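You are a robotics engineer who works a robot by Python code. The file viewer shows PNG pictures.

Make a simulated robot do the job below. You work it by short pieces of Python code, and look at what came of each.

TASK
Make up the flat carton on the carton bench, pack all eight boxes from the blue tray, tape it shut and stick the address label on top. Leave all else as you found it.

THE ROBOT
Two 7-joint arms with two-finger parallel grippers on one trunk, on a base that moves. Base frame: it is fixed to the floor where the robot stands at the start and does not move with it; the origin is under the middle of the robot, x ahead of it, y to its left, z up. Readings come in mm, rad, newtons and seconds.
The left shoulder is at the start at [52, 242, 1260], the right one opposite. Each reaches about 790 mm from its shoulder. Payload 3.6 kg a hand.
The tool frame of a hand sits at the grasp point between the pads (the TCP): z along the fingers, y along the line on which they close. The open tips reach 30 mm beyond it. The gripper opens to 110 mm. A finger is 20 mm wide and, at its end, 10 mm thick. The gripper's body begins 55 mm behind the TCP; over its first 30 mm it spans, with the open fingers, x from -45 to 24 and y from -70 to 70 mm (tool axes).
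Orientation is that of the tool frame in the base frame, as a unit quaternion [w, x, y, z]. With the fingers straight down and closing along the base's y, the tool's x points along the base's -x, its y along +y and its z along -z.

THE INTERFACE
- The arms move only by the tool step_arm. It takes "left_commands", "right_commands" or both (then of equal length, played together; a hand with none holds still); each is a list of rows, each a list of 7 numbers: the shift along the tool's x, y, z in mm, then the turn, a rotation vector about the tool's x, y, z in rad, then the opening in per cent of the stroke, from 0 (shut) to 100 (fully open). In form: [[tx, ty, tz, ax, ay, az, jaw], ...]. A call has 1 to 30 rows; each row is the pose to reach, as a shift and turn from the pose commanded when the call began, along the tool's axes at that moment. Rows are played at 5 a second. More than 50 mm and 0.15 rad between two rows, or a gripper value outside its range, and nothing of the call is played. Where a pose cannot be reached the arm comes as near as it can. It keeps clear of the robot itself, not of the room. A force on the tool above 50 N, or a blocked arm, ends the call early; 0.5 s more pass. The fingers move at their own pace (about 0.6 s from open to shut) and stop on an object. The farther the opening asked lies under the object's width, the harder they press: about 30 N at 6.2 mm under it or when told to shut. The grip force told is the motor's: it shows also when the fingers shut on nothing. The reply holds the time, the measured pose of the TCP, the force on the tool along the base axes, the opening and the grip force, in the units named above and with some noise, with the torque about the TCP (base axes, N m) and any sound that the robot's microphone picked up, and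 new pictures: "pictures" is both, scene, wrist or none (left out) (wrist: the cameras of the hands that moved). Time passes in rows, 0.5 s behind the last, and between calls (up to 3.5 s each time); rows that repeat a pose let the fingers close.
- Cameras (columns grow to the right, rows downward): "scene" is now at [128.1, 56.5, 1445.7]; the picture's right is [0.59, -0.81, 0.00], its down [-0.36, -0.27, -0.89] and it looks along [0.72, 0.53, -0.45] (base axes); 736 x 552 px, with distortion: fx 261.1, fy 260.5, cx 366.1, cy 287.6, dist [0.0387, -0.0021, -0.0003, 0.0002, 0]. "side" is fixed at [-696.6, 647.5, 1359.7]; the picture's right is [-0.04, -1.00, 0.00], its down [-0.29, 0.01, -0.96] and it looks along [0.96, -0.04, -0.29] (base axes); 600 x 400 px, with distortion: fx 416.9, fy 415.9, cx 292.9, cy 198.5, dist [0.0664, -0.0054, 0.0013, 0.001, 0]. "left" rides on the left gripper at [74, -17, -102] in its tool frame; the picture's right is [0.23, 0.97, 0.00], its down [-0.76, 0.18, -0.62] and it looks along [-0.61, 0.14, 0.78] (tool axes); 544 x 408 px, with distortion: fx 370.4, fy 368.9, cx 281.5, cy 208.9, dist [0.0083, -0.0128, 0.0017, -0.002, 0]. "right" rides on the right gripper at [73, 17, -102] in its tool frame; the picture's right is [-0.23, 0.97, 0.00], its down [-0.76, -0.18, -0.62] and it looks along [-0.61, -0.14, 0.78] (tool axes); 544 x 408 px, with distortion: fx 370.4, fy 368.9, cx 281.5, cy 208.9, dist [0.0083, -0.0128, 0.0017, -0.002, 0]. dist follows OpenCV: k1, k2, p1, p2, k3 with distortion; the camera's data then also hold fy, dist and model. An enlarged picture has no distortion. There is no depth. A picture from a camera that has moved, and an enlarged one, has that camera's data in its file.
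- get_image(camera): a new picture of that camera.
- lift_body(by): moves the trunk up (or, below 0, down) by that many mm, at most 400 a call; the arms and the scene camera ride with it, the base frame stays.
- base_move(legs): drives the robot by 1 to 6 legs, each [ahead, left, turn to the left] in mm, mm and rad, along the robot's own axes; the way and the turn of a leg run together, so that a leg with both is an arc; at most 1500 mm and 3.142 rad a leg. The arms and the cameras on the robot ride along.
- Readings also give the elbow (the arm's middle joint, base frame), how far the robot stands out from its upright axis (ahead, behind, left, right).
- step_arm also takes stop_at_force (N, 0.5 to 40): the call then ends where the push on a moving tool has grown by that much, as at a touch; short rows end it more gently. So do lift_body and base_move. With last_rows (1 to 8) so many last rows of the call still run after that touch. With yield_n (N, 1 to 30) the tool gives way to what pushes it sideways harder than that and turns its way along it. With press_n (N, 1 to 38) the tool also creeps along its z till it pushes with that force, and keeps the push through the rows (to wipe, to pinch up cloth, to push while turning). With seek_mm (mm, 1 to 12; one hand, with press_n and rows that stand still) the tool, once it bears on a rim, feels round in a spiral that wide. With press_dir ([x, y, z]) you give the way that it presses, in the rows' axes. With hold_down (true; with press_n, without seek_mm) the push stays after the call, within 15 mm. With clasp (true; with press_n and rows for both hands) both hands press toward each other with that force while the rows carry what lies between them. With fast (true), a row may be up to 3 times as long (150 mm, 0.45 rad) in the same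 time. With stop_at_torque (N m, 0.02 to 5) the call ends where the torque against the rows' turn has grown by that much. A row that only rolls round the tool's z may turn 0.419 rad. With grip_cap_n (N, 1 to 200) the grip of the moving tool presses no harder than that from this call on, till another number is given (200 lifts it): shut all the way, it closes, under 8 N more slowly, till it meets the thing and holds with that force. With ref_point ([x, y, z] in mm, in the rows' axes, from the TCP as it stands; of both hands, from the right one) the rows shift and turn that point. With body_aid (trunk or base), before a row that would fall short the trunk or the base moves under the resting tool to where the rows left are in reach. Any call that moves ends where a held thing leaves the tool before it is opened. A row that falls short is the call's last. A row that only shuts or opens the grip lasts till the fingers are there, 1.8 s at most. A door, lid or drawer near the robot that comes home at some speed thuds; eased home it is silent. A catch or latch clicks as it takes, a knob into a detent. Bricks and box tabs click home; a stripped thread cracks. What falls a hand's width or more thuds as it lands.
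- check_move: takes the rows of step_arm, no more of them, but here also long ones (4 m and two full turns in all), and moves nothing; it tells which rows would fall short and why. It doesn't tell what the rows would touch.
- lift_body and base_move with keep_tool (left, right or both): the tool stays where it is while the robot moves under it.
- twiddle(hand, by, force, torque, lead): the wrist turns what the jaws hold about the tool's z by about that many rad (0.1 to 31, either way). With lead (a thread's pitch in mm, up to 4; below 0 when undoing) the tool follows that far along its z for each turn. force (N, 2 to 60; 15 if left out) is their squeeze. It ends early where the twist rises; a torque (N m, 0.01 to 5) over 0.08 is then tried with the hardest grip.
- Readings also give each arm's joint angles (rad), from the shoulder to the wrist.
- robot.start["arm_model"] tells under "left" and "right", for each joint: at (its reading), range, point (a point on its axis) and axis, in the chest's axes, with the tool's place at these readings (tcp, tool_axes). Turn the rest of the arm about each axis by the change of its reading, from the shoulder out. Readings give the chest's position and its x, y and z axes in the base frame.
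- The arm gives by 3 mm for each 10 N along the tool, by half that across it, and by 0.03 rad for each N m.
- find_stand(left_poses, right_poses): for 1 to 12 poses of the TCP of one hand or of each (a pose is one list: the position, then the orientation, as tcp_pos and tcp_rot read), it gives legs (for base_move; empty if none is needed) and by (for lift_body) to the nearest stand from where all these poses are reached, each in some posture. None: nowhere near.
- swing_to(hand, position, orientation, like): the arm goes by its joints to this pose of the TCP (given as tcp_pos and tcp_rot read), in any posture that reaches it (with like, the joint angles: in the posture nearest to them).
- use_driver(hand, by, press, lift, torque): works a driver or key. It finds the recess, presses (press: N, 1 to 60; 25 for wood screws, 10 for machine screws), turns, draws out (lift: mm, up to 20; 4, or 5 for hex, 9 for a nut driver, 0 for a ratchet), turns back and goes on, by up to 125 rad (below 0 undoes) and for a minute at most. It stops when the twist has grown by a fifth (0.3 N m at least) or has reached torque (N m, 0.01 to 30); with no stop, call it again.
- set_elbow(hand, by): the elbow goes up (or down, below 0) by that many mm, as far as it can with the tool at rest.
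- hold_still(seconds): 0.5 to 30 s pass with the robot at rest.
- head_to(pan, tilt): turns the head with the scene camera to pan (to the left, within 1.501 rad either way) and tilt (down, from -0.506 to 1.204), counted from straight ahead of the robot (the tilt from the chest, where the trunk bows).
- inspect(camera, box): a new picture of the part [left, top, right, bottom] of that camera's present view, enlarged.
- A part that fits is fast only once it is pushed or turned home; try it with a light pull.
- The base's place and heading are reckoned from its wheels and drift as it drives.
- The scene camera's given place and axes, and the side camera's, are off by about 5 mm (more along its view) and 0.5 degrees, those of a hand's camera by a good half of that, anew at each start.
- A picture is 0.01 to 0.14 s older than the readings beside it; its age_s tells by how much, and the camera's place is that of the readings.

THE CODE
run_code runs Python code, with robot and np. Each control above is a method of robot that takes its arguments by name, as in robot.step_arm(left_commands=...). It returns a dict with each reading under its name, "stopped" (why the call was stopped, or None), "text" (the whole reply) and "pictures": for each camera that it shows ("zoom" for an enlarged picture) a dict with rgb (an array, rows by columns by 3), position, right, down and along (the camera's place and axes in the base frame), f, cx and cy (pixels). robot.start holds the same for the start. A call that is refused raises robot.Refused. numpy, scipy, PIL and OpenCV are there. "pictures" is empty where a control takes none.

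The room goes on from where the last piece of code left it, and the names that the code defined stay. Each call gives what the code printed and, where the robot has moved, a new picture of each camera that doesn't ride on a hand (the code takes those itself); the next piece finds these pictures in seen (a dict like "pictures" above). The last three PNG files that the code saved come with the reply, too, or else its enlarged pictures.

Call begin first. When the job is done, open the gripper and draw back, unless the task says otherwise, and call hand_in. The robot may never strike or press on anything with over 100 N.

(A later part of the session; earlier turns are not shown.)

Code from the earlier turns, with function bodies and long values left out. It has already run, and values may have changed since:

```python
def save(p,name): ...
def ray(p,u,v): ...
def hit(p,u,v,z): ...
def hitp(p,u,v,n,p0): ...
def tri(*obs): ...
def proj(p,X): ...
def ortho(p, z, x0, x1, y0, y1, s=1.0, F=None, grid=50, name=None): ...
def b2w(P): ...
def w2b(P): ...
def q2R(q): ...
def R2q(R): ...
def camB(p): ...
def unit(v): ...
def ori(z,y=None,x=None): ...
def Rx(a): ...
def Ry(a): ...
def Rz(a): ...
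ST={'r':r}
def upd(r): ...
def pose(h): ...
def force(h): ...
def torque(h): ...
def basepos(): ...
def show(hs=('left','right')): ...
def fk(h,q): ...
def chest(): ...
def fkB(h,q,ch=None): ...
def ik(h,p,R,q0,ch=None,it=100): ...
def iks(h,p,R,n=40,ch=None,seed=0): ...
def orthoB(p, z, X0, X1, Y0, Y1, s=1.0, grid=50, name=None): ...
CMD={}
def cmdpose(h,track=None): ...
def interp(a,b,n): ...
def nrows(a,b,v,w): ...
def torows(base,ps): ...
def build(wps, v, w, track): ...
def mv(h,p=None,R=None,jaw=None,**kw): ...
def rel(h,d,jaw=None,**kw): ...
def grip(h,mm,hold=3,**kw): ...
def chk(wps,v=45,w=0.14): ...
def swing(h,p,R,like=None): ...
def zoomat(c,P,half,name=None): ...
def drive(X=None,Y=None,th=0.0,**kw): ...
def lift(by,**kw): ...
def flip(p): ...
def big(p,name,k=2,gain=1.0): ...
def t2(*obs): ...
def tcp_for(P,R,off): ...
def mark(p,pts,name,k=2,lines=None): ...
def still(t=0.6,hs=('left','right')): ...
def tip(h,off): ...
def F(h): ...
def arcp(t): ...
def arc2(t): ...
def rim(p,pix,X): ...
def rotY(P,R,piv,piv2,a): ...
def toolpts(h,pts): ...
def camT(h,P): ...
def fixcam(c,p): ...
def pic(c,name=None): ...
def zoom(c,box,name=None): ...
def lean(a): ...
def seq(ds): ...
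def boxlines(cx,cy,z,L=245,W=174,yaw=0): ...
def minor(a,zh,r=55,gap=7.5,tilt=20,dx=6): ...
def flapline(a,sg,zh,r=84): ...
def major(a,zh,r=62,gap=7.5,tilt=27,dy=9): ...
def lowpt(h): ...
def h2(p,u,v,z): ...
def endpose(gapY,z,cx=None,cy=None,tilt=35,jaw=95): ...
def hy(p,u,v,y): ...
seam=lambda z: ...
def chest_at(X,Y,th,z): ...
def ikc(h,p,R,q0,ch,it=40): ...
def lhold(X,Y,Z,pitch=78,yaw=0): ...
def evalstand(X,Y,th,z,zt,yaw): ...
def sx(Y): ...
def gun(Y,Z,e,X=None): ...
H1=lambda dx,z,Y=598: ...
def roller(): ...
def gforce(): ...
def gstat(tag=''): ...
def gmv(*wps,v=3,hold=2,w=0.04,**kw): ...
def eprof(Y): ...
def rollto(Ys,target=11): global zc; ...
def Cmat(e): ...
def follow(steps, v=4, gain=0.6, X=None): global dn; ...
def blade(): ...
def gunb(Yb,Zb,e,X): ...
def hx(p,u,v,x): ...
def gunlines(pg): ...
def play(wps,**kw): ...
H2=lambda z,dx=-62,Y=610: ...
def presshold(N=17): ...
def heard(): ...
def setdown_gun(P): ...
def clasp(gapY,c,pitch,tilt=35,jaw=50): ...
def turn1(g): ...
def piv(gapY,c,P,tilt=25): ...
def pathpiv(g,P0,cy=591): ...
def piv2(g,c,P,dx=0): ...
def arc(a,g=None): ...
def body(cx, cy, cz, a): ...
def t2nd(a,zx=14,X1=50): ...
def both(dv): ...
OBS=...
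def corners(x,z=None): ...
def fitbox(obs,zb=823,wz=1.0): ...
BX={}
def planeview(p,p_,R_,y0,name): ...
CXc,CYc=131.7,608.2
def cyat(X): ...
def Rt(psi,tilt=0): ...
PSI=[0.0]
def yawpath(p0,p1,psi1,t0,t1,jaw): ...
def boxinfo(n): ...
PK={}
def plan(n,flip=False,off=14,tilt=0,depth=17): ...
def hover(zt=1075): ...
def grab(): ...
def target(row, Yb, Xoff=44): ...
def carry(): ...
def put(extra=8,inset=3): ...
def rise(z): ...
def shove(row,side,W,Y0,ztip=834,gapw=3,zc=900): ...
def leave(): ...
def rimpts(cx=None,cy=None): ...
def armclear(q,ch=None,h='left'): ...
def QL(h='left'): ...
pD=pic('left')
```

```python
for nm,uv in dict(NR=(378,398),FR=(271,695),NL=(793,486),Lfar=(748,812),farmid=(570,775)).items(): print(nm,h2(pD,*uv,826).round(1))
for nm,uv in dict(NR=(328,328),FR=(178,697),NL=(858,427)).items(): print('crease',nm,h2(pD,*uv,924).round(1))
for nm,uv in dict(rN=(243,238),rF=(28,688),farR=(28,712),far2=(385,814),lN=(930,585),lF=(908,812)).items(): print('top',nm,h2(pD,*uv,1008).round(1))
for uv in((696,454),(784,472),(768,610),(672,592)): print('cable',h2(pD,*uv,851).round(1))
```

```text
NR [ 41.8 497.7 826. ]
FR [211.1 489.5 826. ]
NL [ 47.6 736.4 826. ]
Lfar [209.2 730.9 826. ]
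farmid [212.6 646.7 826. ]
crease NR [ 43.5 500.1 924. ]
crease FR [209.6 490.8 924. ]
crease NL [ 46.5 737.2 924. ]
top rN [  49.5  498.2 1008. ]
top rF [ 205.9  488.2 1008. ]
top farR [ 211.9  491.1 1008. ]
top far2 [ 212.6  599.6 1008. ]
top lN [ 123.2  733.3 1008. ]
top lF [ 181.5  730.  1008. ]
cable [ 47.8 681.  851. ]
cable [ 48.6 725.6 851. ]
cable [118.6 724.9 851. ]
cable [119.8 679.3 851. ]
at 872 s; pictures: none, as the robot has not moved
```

```python
CXc,CYc=128.3,614.0
def clr(): return int(min(armclear(QL())[0]))
def elbow_up(zmin=1150):
    ez=fkB('left',QL())[2][3][2]
    if ez<zmin-8:
        upd(robot.set_elbow(hand='left',by=float(zmin-ez)));CMD.clear()
    return int(fkB('left',QL())[2][3][2])
def leaned():
    t=ST['r']['text'];return 'leant' in t
def descend(P,R_,jaw,zs=(1000,950,910)):
    for z in zs:
        if z<=P[2]+5 or z>pose('left')[0][2]: continue
        r=mv('left',[P[0],P[1],z],R_,jaw,v=10,hold=1,quiet=True,stop_at_force=3)
        if r['stopped'] or leaned(): print('STOP',z,r['stopped'],leaned());return False
        e0=int(fkB('left',QL())[2][3][2]);e=elbow_up(1165);print('z',z,'elbow',e0,e,'clear',clr(),end=' | ')
    r=mv('left',P,R_,jaw,v=8,hold=2,quiet=True,stop_at_force=3)
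    print('end',(pose('left')[0]-P).round(1),'clear',clr(),r['stopped'],leaned())
    return not(r['stopped'] or leaned())
def shove(row,side,W,Y0,ztip=834,gapw=2,zc=900):
    psi=-2 if row>0 else -182;R_=Rt(psi,6);X=CXc+row*36
    g=2*(119-gapw-W-10-41);ys=min(38,abs(Y0)-W/2-7-(g/2+10))
    P=lambda y,z:np.array([X,cyat(X)+side*y,z])
    zt=ztip+31;z0=max(zc,min(1075,pose('left')[0][2]))
    mv('left',P(ys,z0),R_,g/1.1,v=10,hold=3,quiet=True);elbow_up(1165)
    if not descend(P(ys,zt),R_,None): return False
    if clr()<52: print('too near');return False
    r=mv('left',P(41,zt),R_,v=5,hold=2,quiet=True,stop_at_force=3);print('pushed',(pose('left')[0]-P(41,zt)).round(1),r['stopped'],F('left').round(1),'clear',clr())
    if r['stopped']: return False
    play({'left':[(P(36,zt),R_,None),(P(30,zt+45),R_,None)]},v=8,hold=1,quiet=True)
    PK['Rq']=R_
    pp=pic('left');big(pp,'a.png',gain=1.6);return True
if shove(-1,1,44,86.5): leave()
```

```text
z 1000 elbow 1196 1196 clear 181 | z 950 elbow 1164 1164 clear 138 | z 910 elbow 1136 1163 clear 108 | end [1.2 2.1 0.1] clear 70 None False
pushed [ 0.1  0.1 -0.8] None [-0.8 -0.5 -0.4] clear 66
at 891 s; pictures: scene, side, a.png
```

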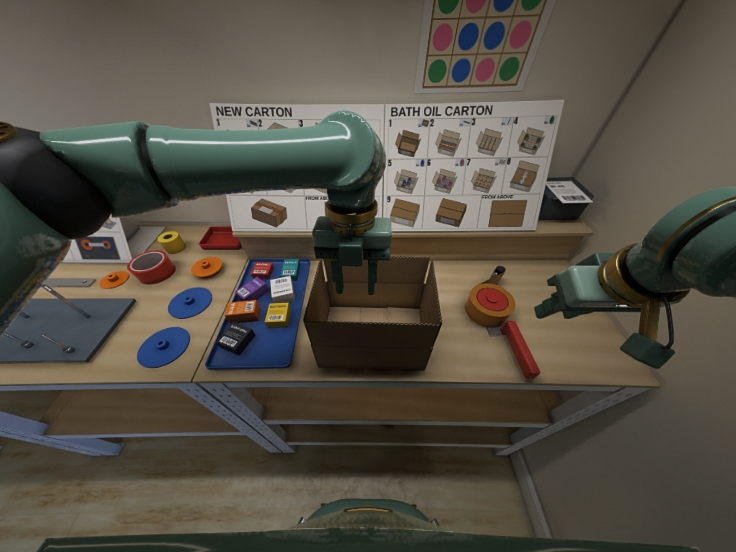

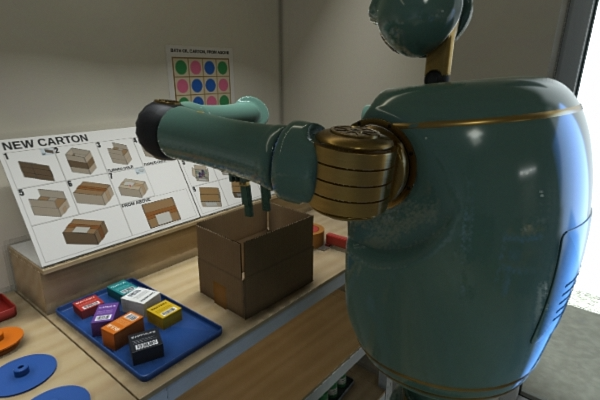

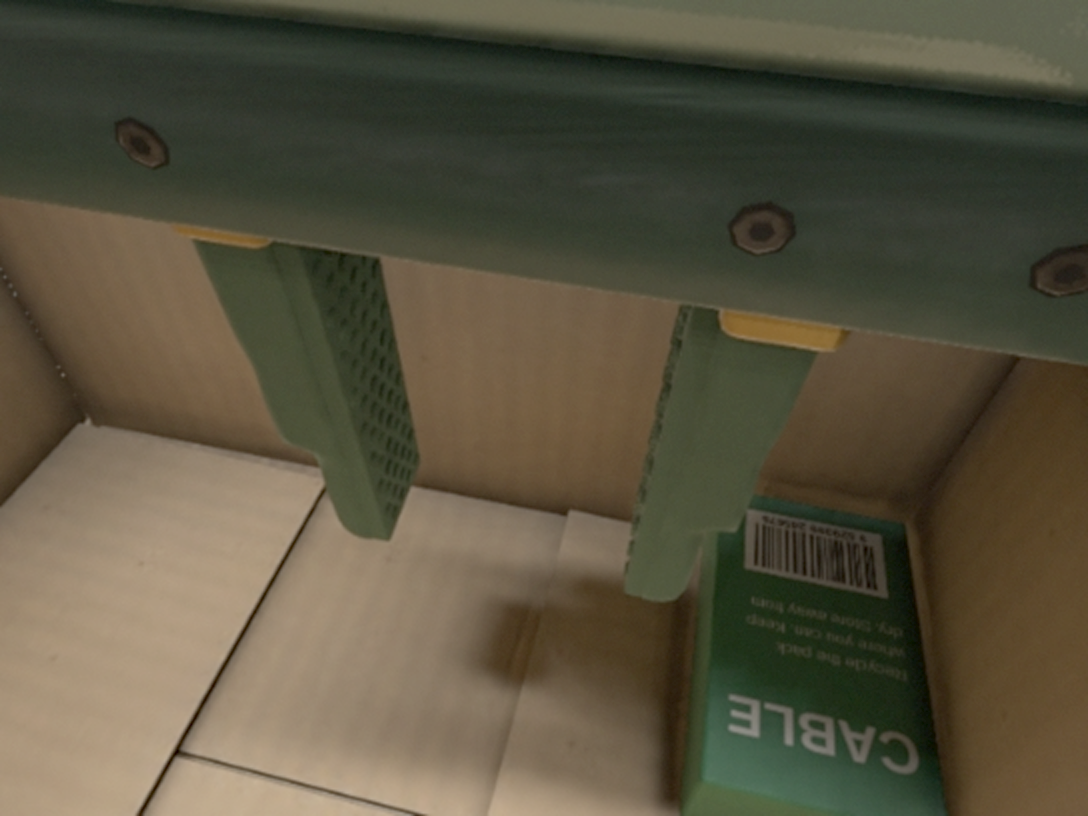

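```python
def put(extra=8,inset=3,dzs=(9,6,3,1,-1,-3,-4.5)):
    q,Rq=PK['q'],PK['Rq'];row=1 if PK['psiq']>-90 else -1
    ins=np.array([-row*inset*(PK['tilt']==0),0,0])
    mv('left',np.r_[(q+ins)[:2],q[2]+200],Rq,0,v=10,hold=2,quiet=True);elbow_up(1230)
    if not descend(q+ins+[0,0,42],Rq,0,zs=(1010,950)): return False
    elbow_up(1160)
    r=mv('left',q+[0,0,41],Rq,0,v=4,hold=2,quiet=True)
    r=mv('left',q+[0,0,12],Rq,0,v=5,hold=2,quiet=True,stop_at_force=3)
    if r['stopped'] or leaned(): print('STOP',pose('left')[0]-q);return False
    for dz in dzs:
        mv('left',q+[0,0,dz],Rq,0,v=3,hold=3,quiet=True,track=True);f=F('left')
        print('  ',(pose('left')[0]-q).round(1),f.round(1))
        if f[2]>1.8: break
    print('clear',clr())
    grip('left',PK['gap']+extra,hold=4,track=True,quiet=True)
    return True
PSI[0]=-182
plan('battery',off=13);hover()
if grab():
    target(-1,-42);pp=carry()
```

```text
L p [162.9 856.9 914.1] z [-0. -0. -1.] y [-0.06  1.   -0.  ] F [ 0.1 -1.   0.3] T [ 0.05 -0.01 -0.01] gap 63.9 gf 0.1 elb [ -26. 1021. 1250.] q [ 1.78  0.6  -2.19  1.5   2.05 -1.2   1.22]
left joints allow a turn about the tool's z of: [4.363, -1.92]
at [-0.1 -0.3  1.2] None [0.  0.8 0. ]
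gap 49.8 W 49.7 [-0.4 -0.1  0.4]
TCP [ 97.9 573.3 870.4] margins: camera 16.4 back 8.6 box 11.3 side 7.1
L p [  97.   572.4 1074. ] z [-0. -0. -1.] y [-0.04 -1.    0.  ] F [ 1.3 -0.2 -0.9] T [-0.01 -0.01  0.02] gap 49.8 gf 11.0 elb [  16.  852. 1238.] q [ 1.66  0.04 -1.47  1.44  2.23 -2.05 -1.1 ]
left joints allow a turn about the tool's z of: [2.269, -4.712]
at 913 s; pictures: scene, side, a.png
```

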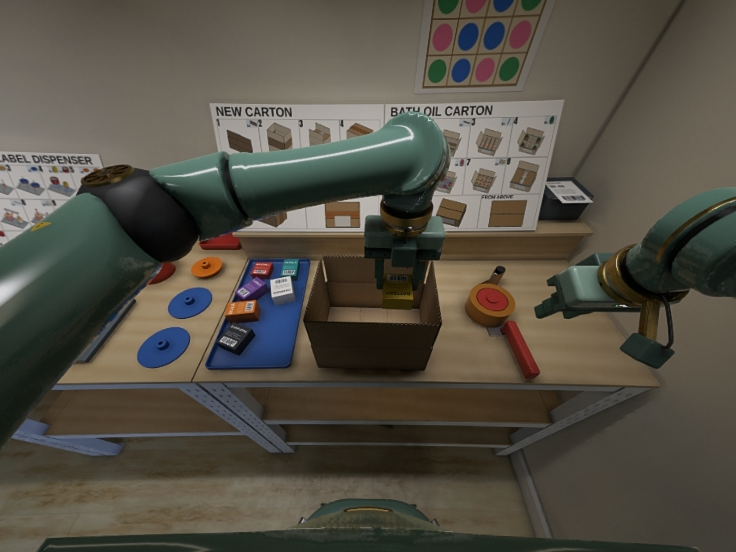

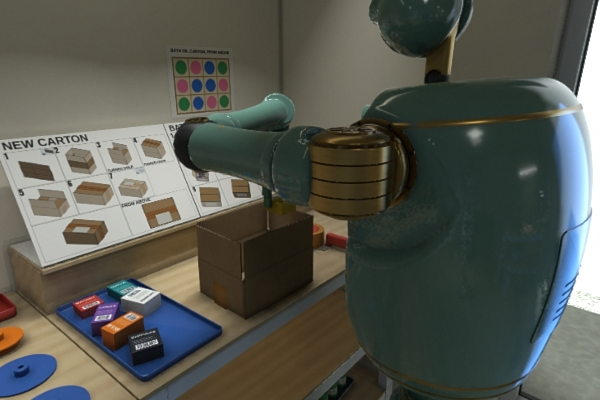

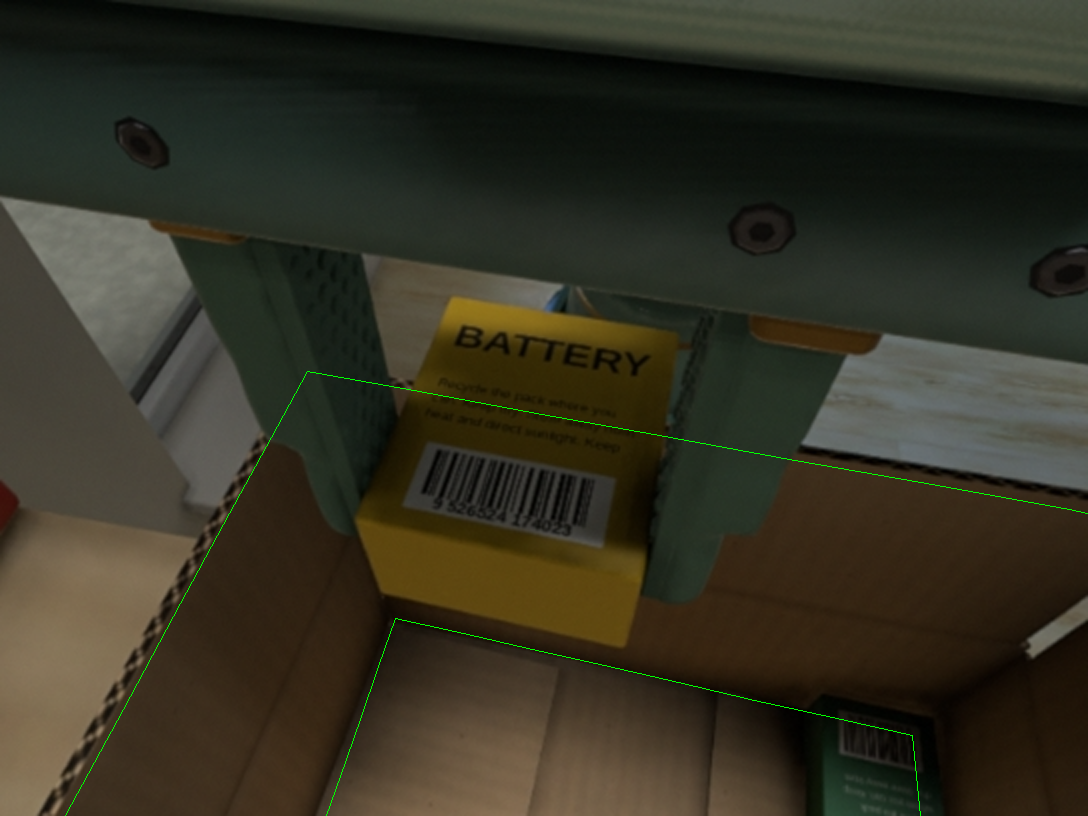

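```python
if put():
    rise(905);pp=pic('left');big(pp,'b.png',gain=1.6)
    if shove(-1,-1,49.8,42,ztip=838,zc=905): leave()
```

```text
z 1010 elbow 1193 1193 clear 185 | z 950 elbow 1154 1163 clear 141 | end [ 1.1  1.  -1.7] clear 107 None False
   [-1.5 -1.3  8.3] [-0.6 -0.3 -1.8]
   [-1.6 -1.5  4.6] [-0.5 -0.3 -1.9]
   [-2.9 -1.2  2.9] [ 0.2 -0.4 -1.1]
   [-1.9 -1.4  1.9] [-0.3  0.2 -1.4]
   [-1.2 -0.5 -0.5] [0.9 0.1 1.1]
   [-1.4 -0.1 -0.8] [2.1 0.4 5.3]
clear 74
end [0.3 1.1 3. ] clear 80 None False
pushed [-0.3  0.5 -0.7] None [ 0.3 -0.2 -0.2] clear 84
at 946 s; pictures: scene, side, b.png, a.png
```

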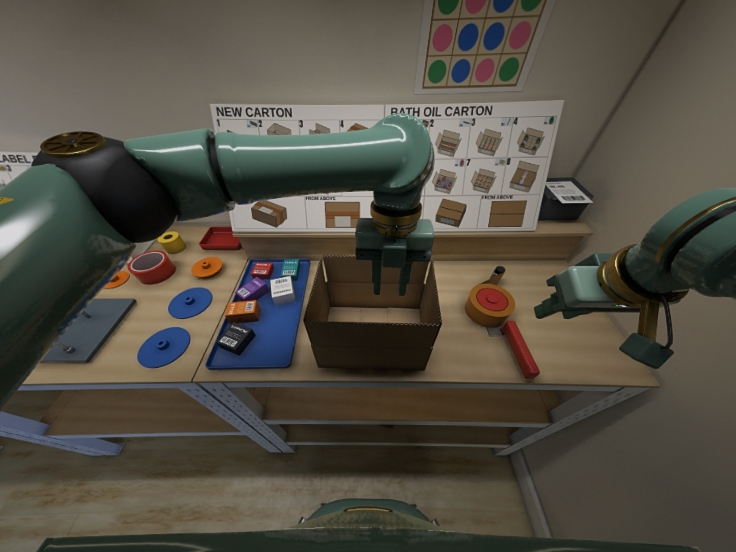

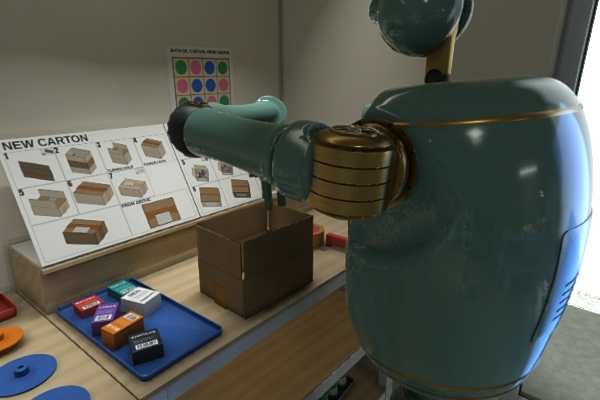

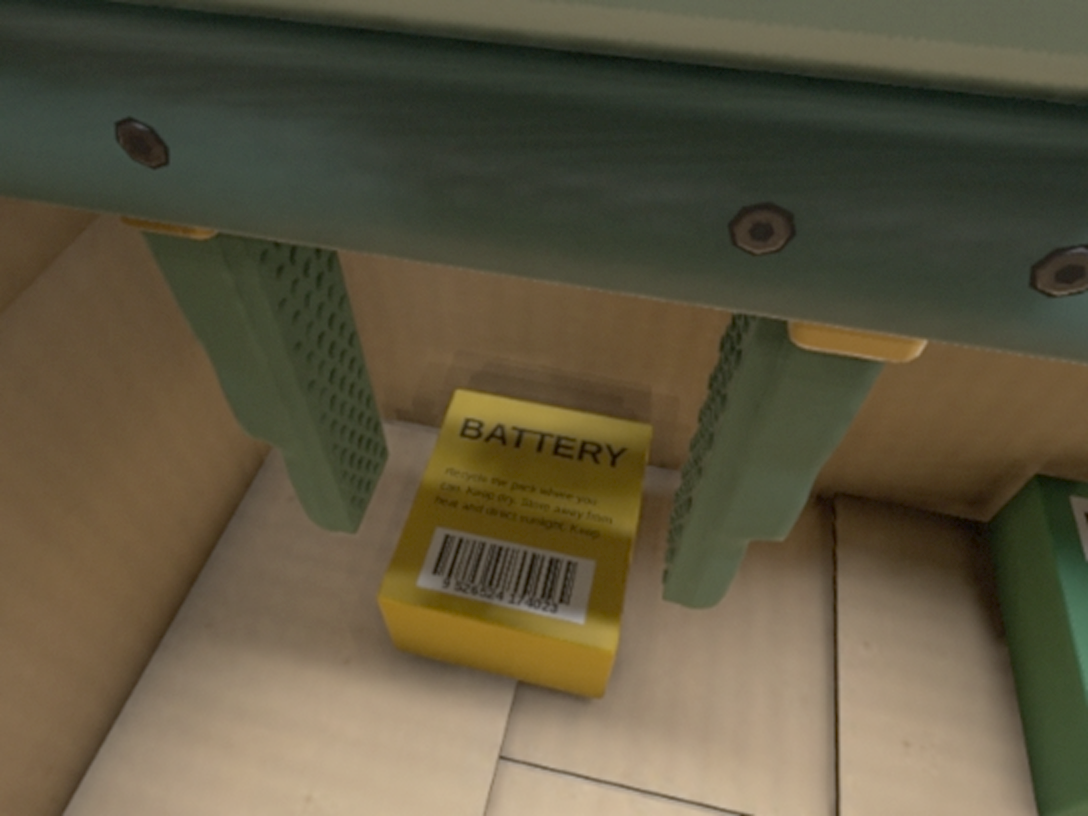

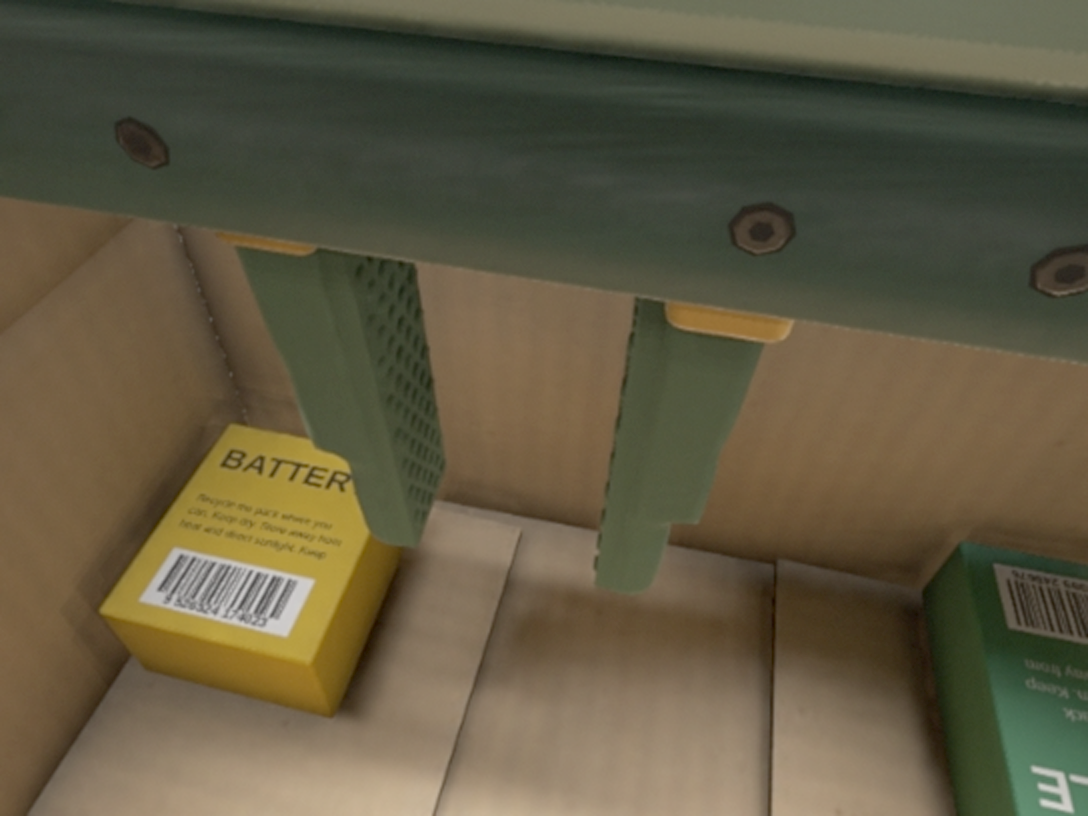

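```python
plan('earphone',flip=True,off=13,depth=14);PK['jaw']=(PK['W']+10)/1.1;pp=hover()
def fingers(P,R_,g,z):
    out=[]
    for s in(1,-1):
        c=[P+R_@np.array([x,s*y,0]) for x,y in((-10,g/2),(10,g/2),(10,g/2+10),(-10,g/2+10),(-10,g/2))]
        out.append([[a[0],a[1],z] for a in c])
    return out
c=corners(BX['earphone']);mark(pp,None,'a.png',lines=[list(c)+[c[0]]]+fingers(PK['p'],PK['R'],PK['jaw']*1.1,838))
```

```text
L p [121.4 936.7 912.1] z [ 0.  0. -1.] y [-0.36 -0.93 -0.  ] F [0.7 0.8 0.1] T [0.   0.01 0.  ] gap 63.9 gf 0.0 elb [-109. 1100. 1166.] q [ 1.26  0.95 -1.45  1.66  1.81 -1.66 -2.3 ]
left joints allow a turn about the tool's z of: [0.698, -5.411]
at 950 s; pictures: scene, side, a.png
```

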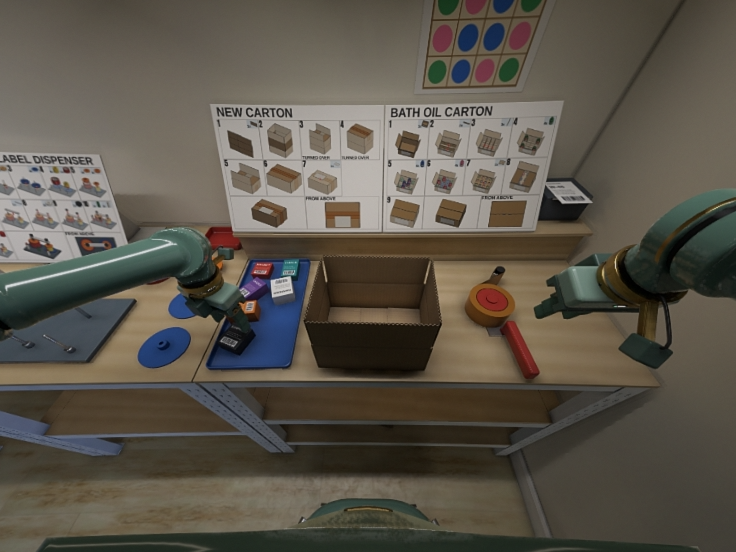

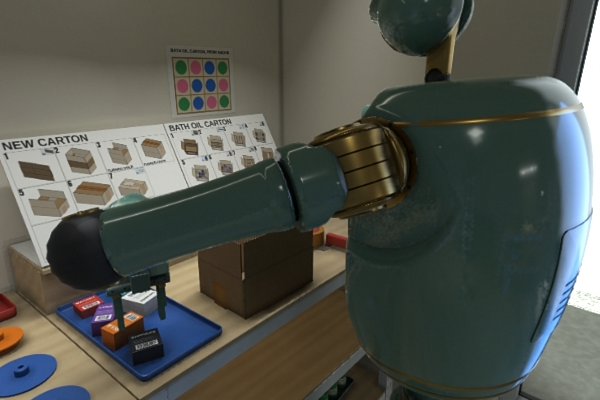

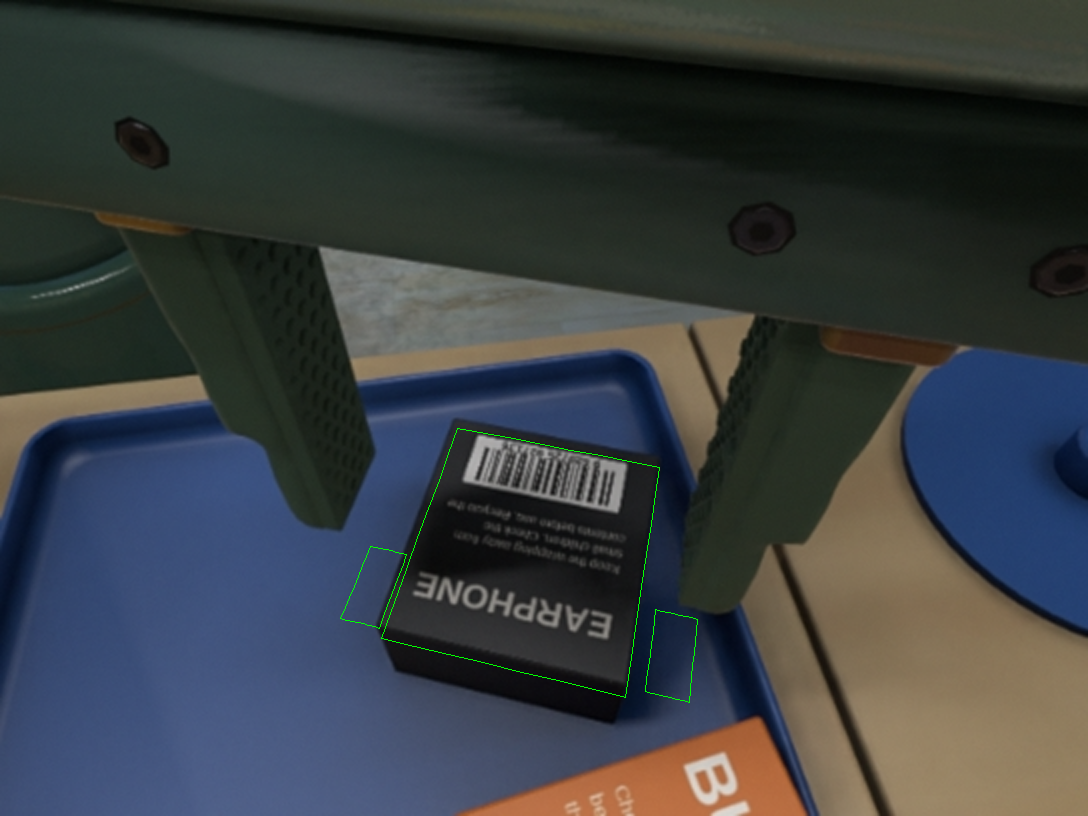

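```python
PK['p']=PK['p']+Rz(PK['psi'])@[3,0,0]
if grab():
    target(-1,-25);pp=carry()
    if put(extra=6,dzs=(9,6,3,1,-1,-2.5)):
        rise(915);pp=pic('left');big(pp,'b.png',gain=1.6);leave()
```

```text
at [-0.2  0.6  1.3] None [-0.5 -0.3  1.1]
gap 54.7 W 54.1 [0.9 0.2 1.2]
TCP [ 96.5 590.3 871.5] margins: camera 17.8 back 7.2 box 10.5 side 24.1
L p [  96.8  589.4 1075.5] z [-0.    0.01 -1.  ] y [-0.03 -1.   -0.01] F [-0.3 -0.6 -0.4] T [-0.04  0.02 -0.01] gap 54.7 gf 14.0 elb [  13.  867. 1271.] q [ 1.76  0.1  -1.62  1.49  2.26 -1.88 -1.2 ]
left joints allow a turn about the tool's z of: [2.269, -4.887]
z 1010 elbow 1226 1226 clear 201 | z 950 elbow 1186 1186 clear 145 | end [ 0.7  0.4 -1. ] clear 112 None False
   [ 0.7 -0.2  8.4] [-0.1 -0.4 -0.6]
   [ 1.1 -0.   4.9] [ 0.7 -0.8 -0.2]
   [0.9 0.7 3.3] [-0.3  0.3 -0.6]
   [-0.4  1.3 -0.1] [ 0.6  0.1 -1.1]
   [ 1.2 -0.2 -0.1] [0.5 1.  1.8]
   [ 1.2 -0.  -0.3] [-0.3 -1.1  5.7]
clear 78
at 983 s; pictures: scene, side, a.png, b.png
```

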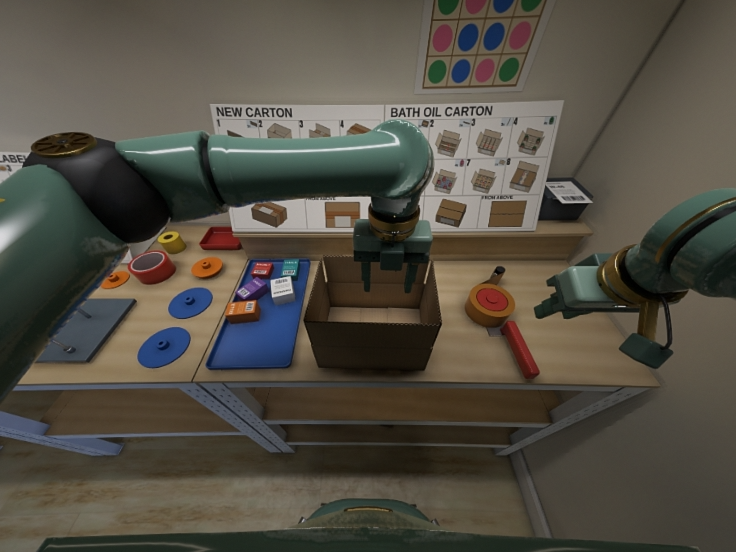

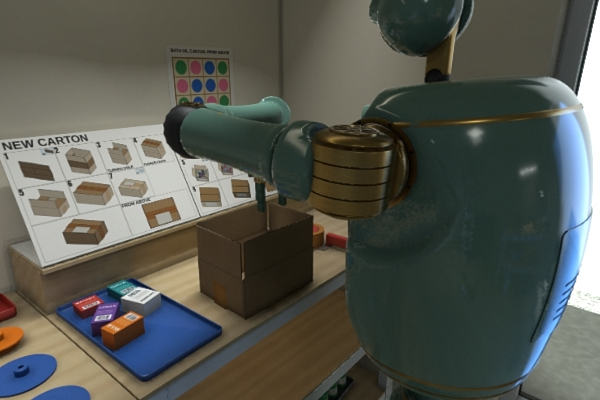

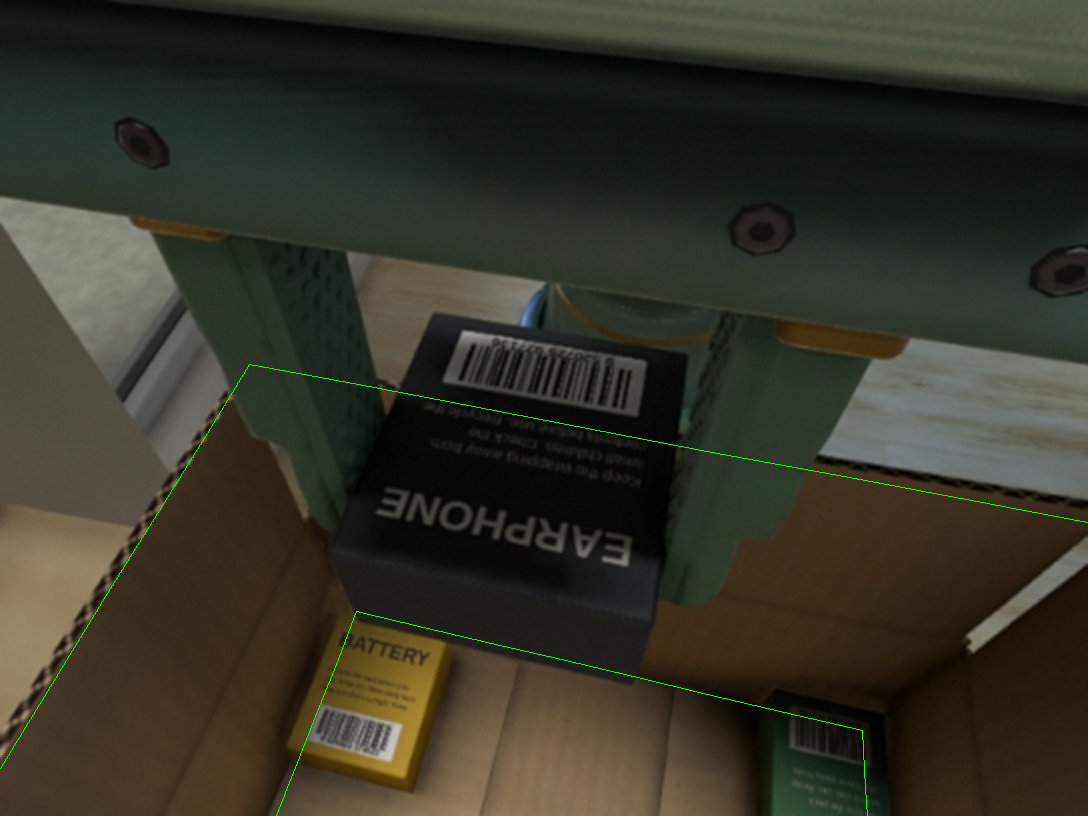

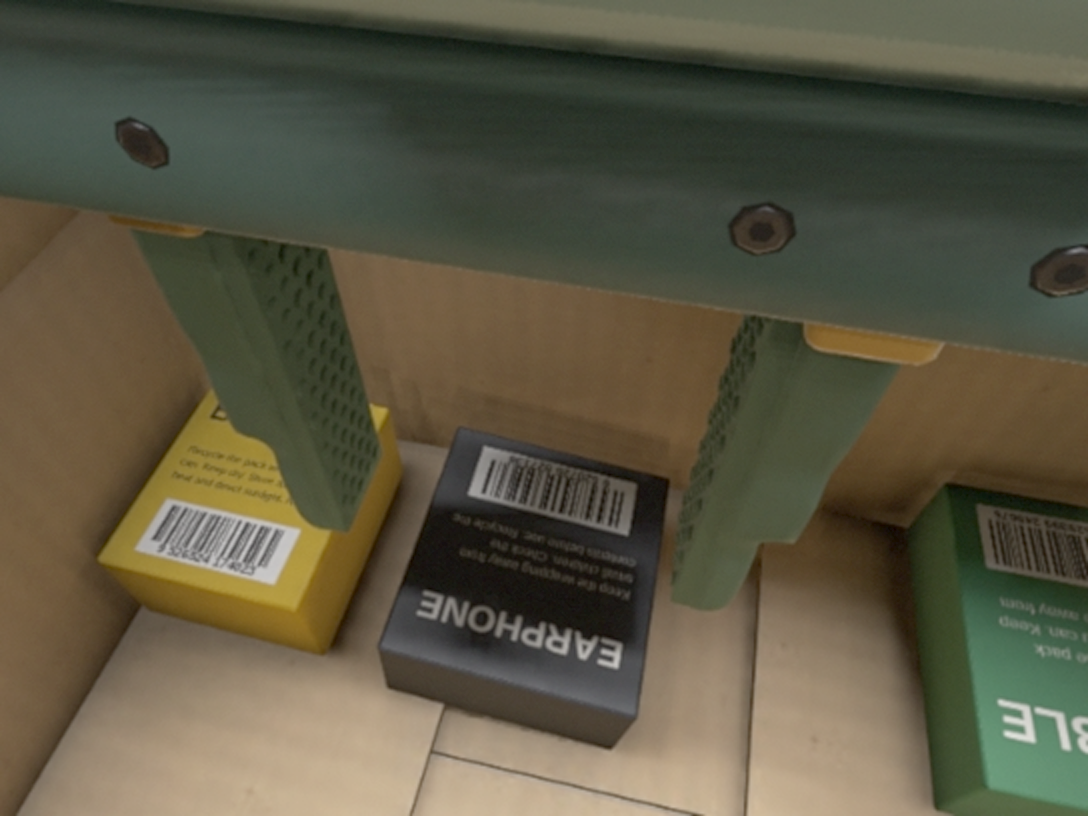

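```python
for uv in((668,480),(636,718),(948,484),(985,790)): a=h2(pp,*uv,852);print(a.round(1),round(a[1]-cyat(a[0]),1))
plan('candle',off=4,tilt=7,depth=16);PK['jaw']=(PK['W']+11)/1.1
def hov():
    pp=hover();c=corners(BX[PK['n']]);t=np.radians(PK['tilt'])
    mark(pp,None,'a.png',lines=[list(c)+[c[0]]]+fingers(PK['p']+PK['R']@[0,0,25],PK['R'],PK['jaw']*1.1,838));return pp
pp=hov()
```

```text
[ 59.3 622.6 852. ] 5.9
[118.3 620.6 852. ] 6.2
[ 47.1 691.5 852. ] 74.2
[118.6 688.1 852. ] 73.8
L p [254.7 954.3 914.1] z [ 0.1  -0.07 -0.99] y [0.6 0.8 0. ] F [ 0.4 -0.1  0. ] T [ 0.04 -0.01 -0.01] gap 53.1 gf 0.0 elb [ -32. 1021. 1207.] q [ 1.58  0.61 -1.94  0.95  2.16 -1.25 -0.01]
left joints allow a turn about the tool's z of: [2.967, -3.142]
at 989 s; pictures: scene, side, a.png
```

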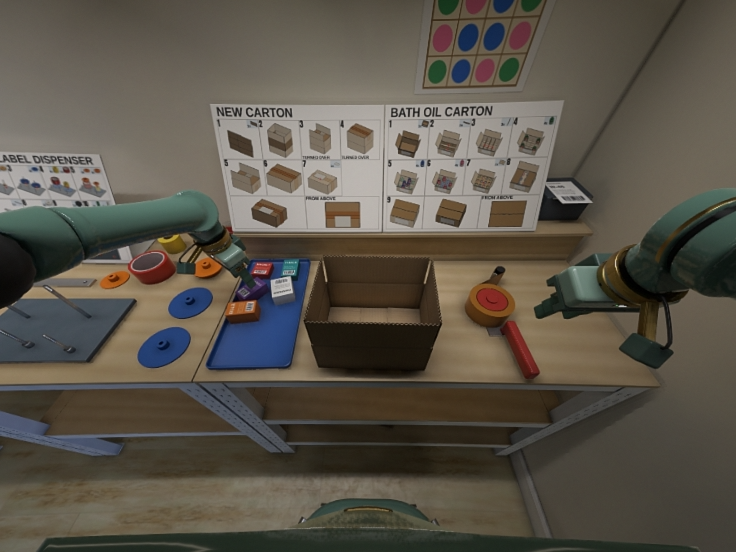

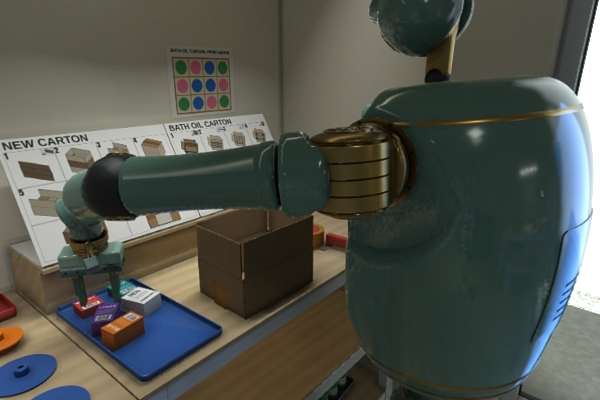

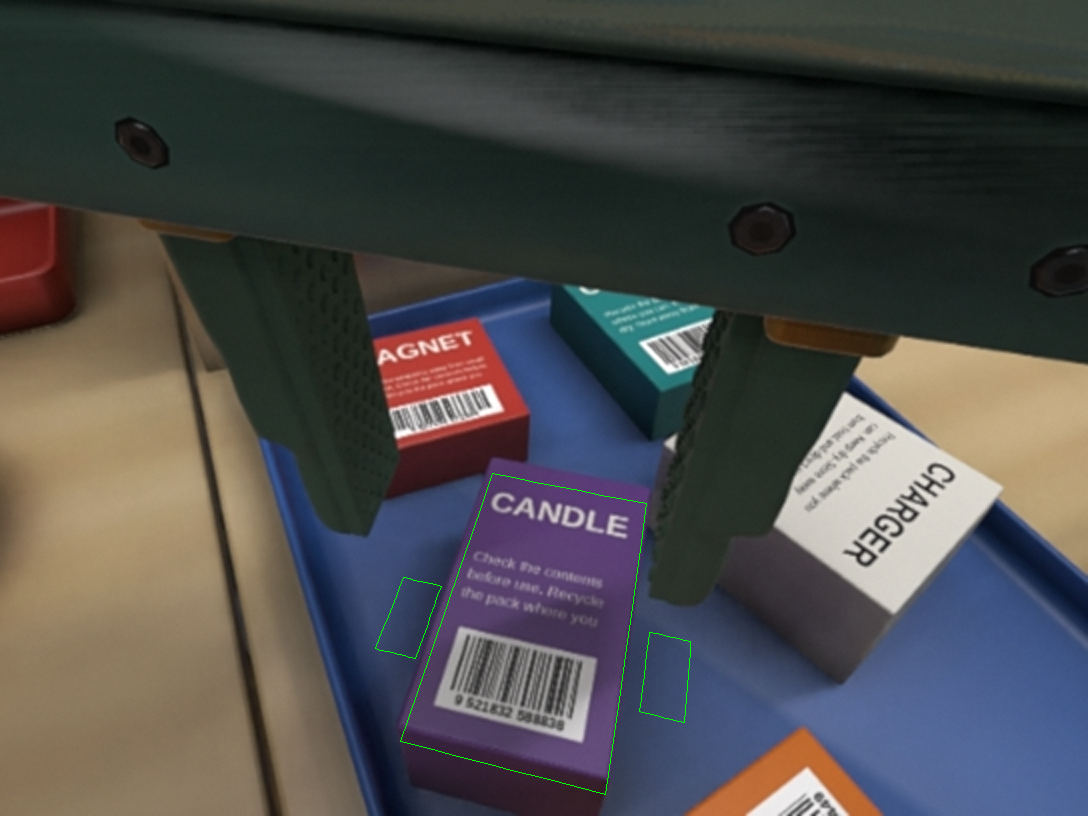

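```python
OBS['candle'].append((pp,[(491,457),(651,487),(605,773),(402,722)],{}))
BX['candle'],e=fitbox(OBS['candle']);print(BX['candle'].round(1),e)
plan('candle',off=4,tilt=7,depth=16);PK['jaw']=(PK['W']+11)/1.1
if grab():
    target(-1,40,Xoff=42);pp=carry()
    q,Rq=PK['q'],PK['Rq'];elbow_up(1230)
    if descend(q+[0,0,42],Rq,0,zs=(1010,950)):
        pp=pic('left');mark(pp,None,'b.png',lines=fingers(q+Rq@[0,0,25],Rq,PK['gap'],852))
```

```text
[259.1 947.6 -37.1  70.7  40.8 855.3 820. ] 3.399080301437466
at [-0.4 -2.9 -0.6] None [-0.4 -0.5  0.1]
gap 41.4 W 40.8 [ 1.2 -0.5  1.6]
TCP [ 93.1 655.4 873.6] margins: camera 8.4 back 11.2 box 6.6 side 9.0
L p [  92.7  656.8 1076.3] z [-0.12  0.   -0.99] y [-0.03 -1.    0.  ] F [-0.3  0.5 -0.9] T [ 0.04 -0.01  0.01] gap 41.4 gf 11.4 elb [  10.  927. 1267.] q [ 1.78  0.29 -1.63  1.59  2.41 -1.92 -1.26]
left joints allow a turn about the tool's z of: [2.269, -4.887]
z 1010 elbow 1225 1225 clear 197 | z 950 elbow 1187 1187 clear 144 | end [ 1.3  0.6 -1.1] clear 109 None False
at 1010 s; pictures: scene, side, a.png, b.png
```

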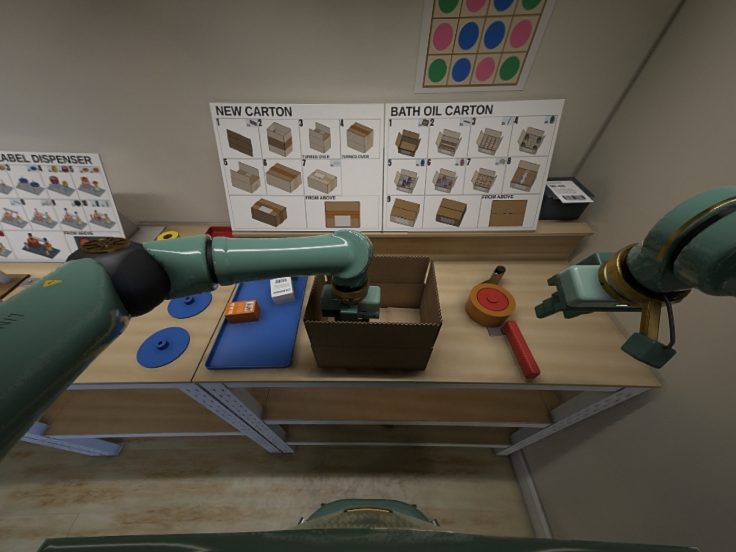

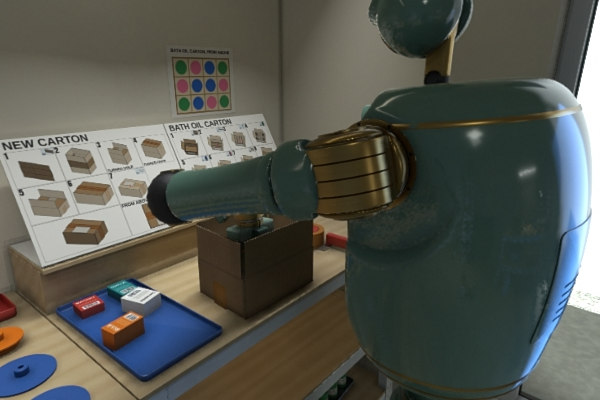

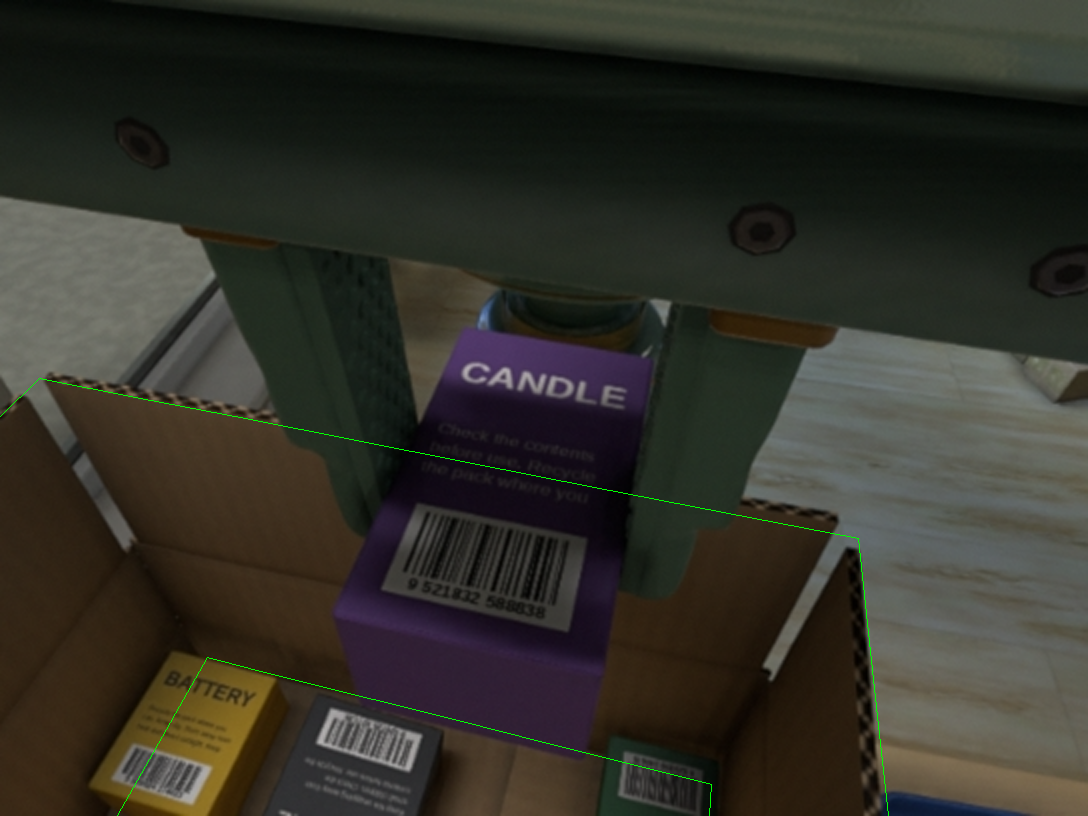

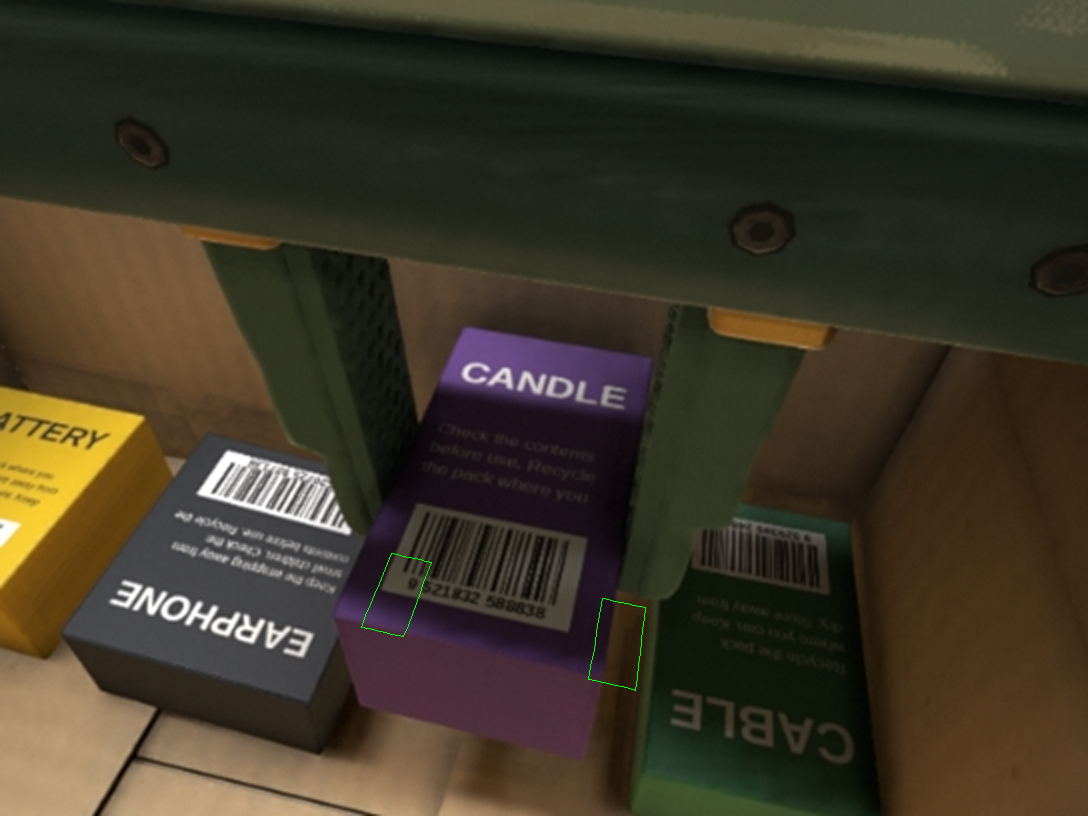

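```python
def finish(extra=5,dzs=(9,6,3,1,-1,-2.5)):
    q,Rq=PK['q'],PK['Rq']
    elbow_up(1160)
    mv('left',q+[0,0,41],Rq,0,v=4,hold=2,quiet=True)
    r=mv('left',q+[0,0,12],Rq,0,v=5,hold=2,quiet=True,stop_at_force=3)
    if r['stopped'] or leaned(): print('STOP',pose('left')[0]-q);return False
    for dz in dzs:
        mv('left',q+[0,0,dz],Rq,0,v=3,hold=3,quiet=True,track=True);f=F('left')
        print('  ',(pose('left')[0]-q).round(1),f.round(1))
        if f[2]>1.5: break
    print('clear',clr())
    if pose('left')[0][2]-q[2]>5: print('high');return False
    grip('left',PK['gap']+extra,hold=4,track=True,quiet=True)
    return True
if finish():
    rise(920);pp=pic('left');big(pp,'b.png',gain=1.6);leave()
for tl in(15,20,25):
  for cz in(1243,1200,1160):
    ch=chest_at(-345,640,0,cz);o=[]
    for P in([346,861,861],[343,945,861]):
        q,e,pts,mg=ikc('left',np.array(P,float),Rt(2,tl),np.array([1.5,0.4,-1.8,0.8,2.0,-1.2,1.0]),ch);o.append((round(e,3),round(mg,2),round(q[3],2)))
    print(tl,cz,o)
```

```text
[-1.6 -1.5  8. ] [-0.5 -0.2 -0.2]
   [-1.7 -0.2  5.8] [-0.4 -0.1  0.1]
   [-1.5 -1.1  3. ] [0.1 0.5 0.2]
   [-2.4 -1.2  1.5] [-0.8 -0.9 -0.7]
   [-2.4 -0.6  0.7] [ 0.7 -0.9  2.4]
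clear 73
15 1243 [(np.float64(0.105), 0.0, np.float64(0.03)), (np.float64(0.111), 0.03, np.float64(0.06))]
15 1200 [(np.float64(0.0), 0.52, np.float64(0.55)), (np.float64(0.0), 0.52, np.float64(0.55))]
15 1160 [(np.float64(0.0), 0.75, np.float64(0.84)), (np.float64(0.0), 0.8, np.float64(0.84))]
20 1243 [(np.float64(0.01), 0.16, np.float64(0.2)), (np.float64(0.01), 0.16, np.float64(0.2))]
20 1200 [(np.float64(0.0), 0.72, np.float64(0.75)), (np.float64(0.0), 0.72, np.float64(0.76))]
20 1160 [(np.float64(0.0), 0.82, np.float64(0.98)), (np.float64(0.0), 0.94, np.float64(0.98))]
25 1243 [(np.float64(0.0), 0.52, np.float64(0.55)), (np.float64(0.0), 0.52, np.float64(0.55))]
25 1200 [(np.float64(0.0), 0.78, np.float64(0.89)), (np.float64(0.0), 0.86, np.float64(0.89))]
25 1160 [(np.float64(0.0), 0.87, np.float64(1.09)), (np.float64(0.0), 1.03, np.float64(1.09))]
at 1023 s; pictures: scene, side, b.png
```

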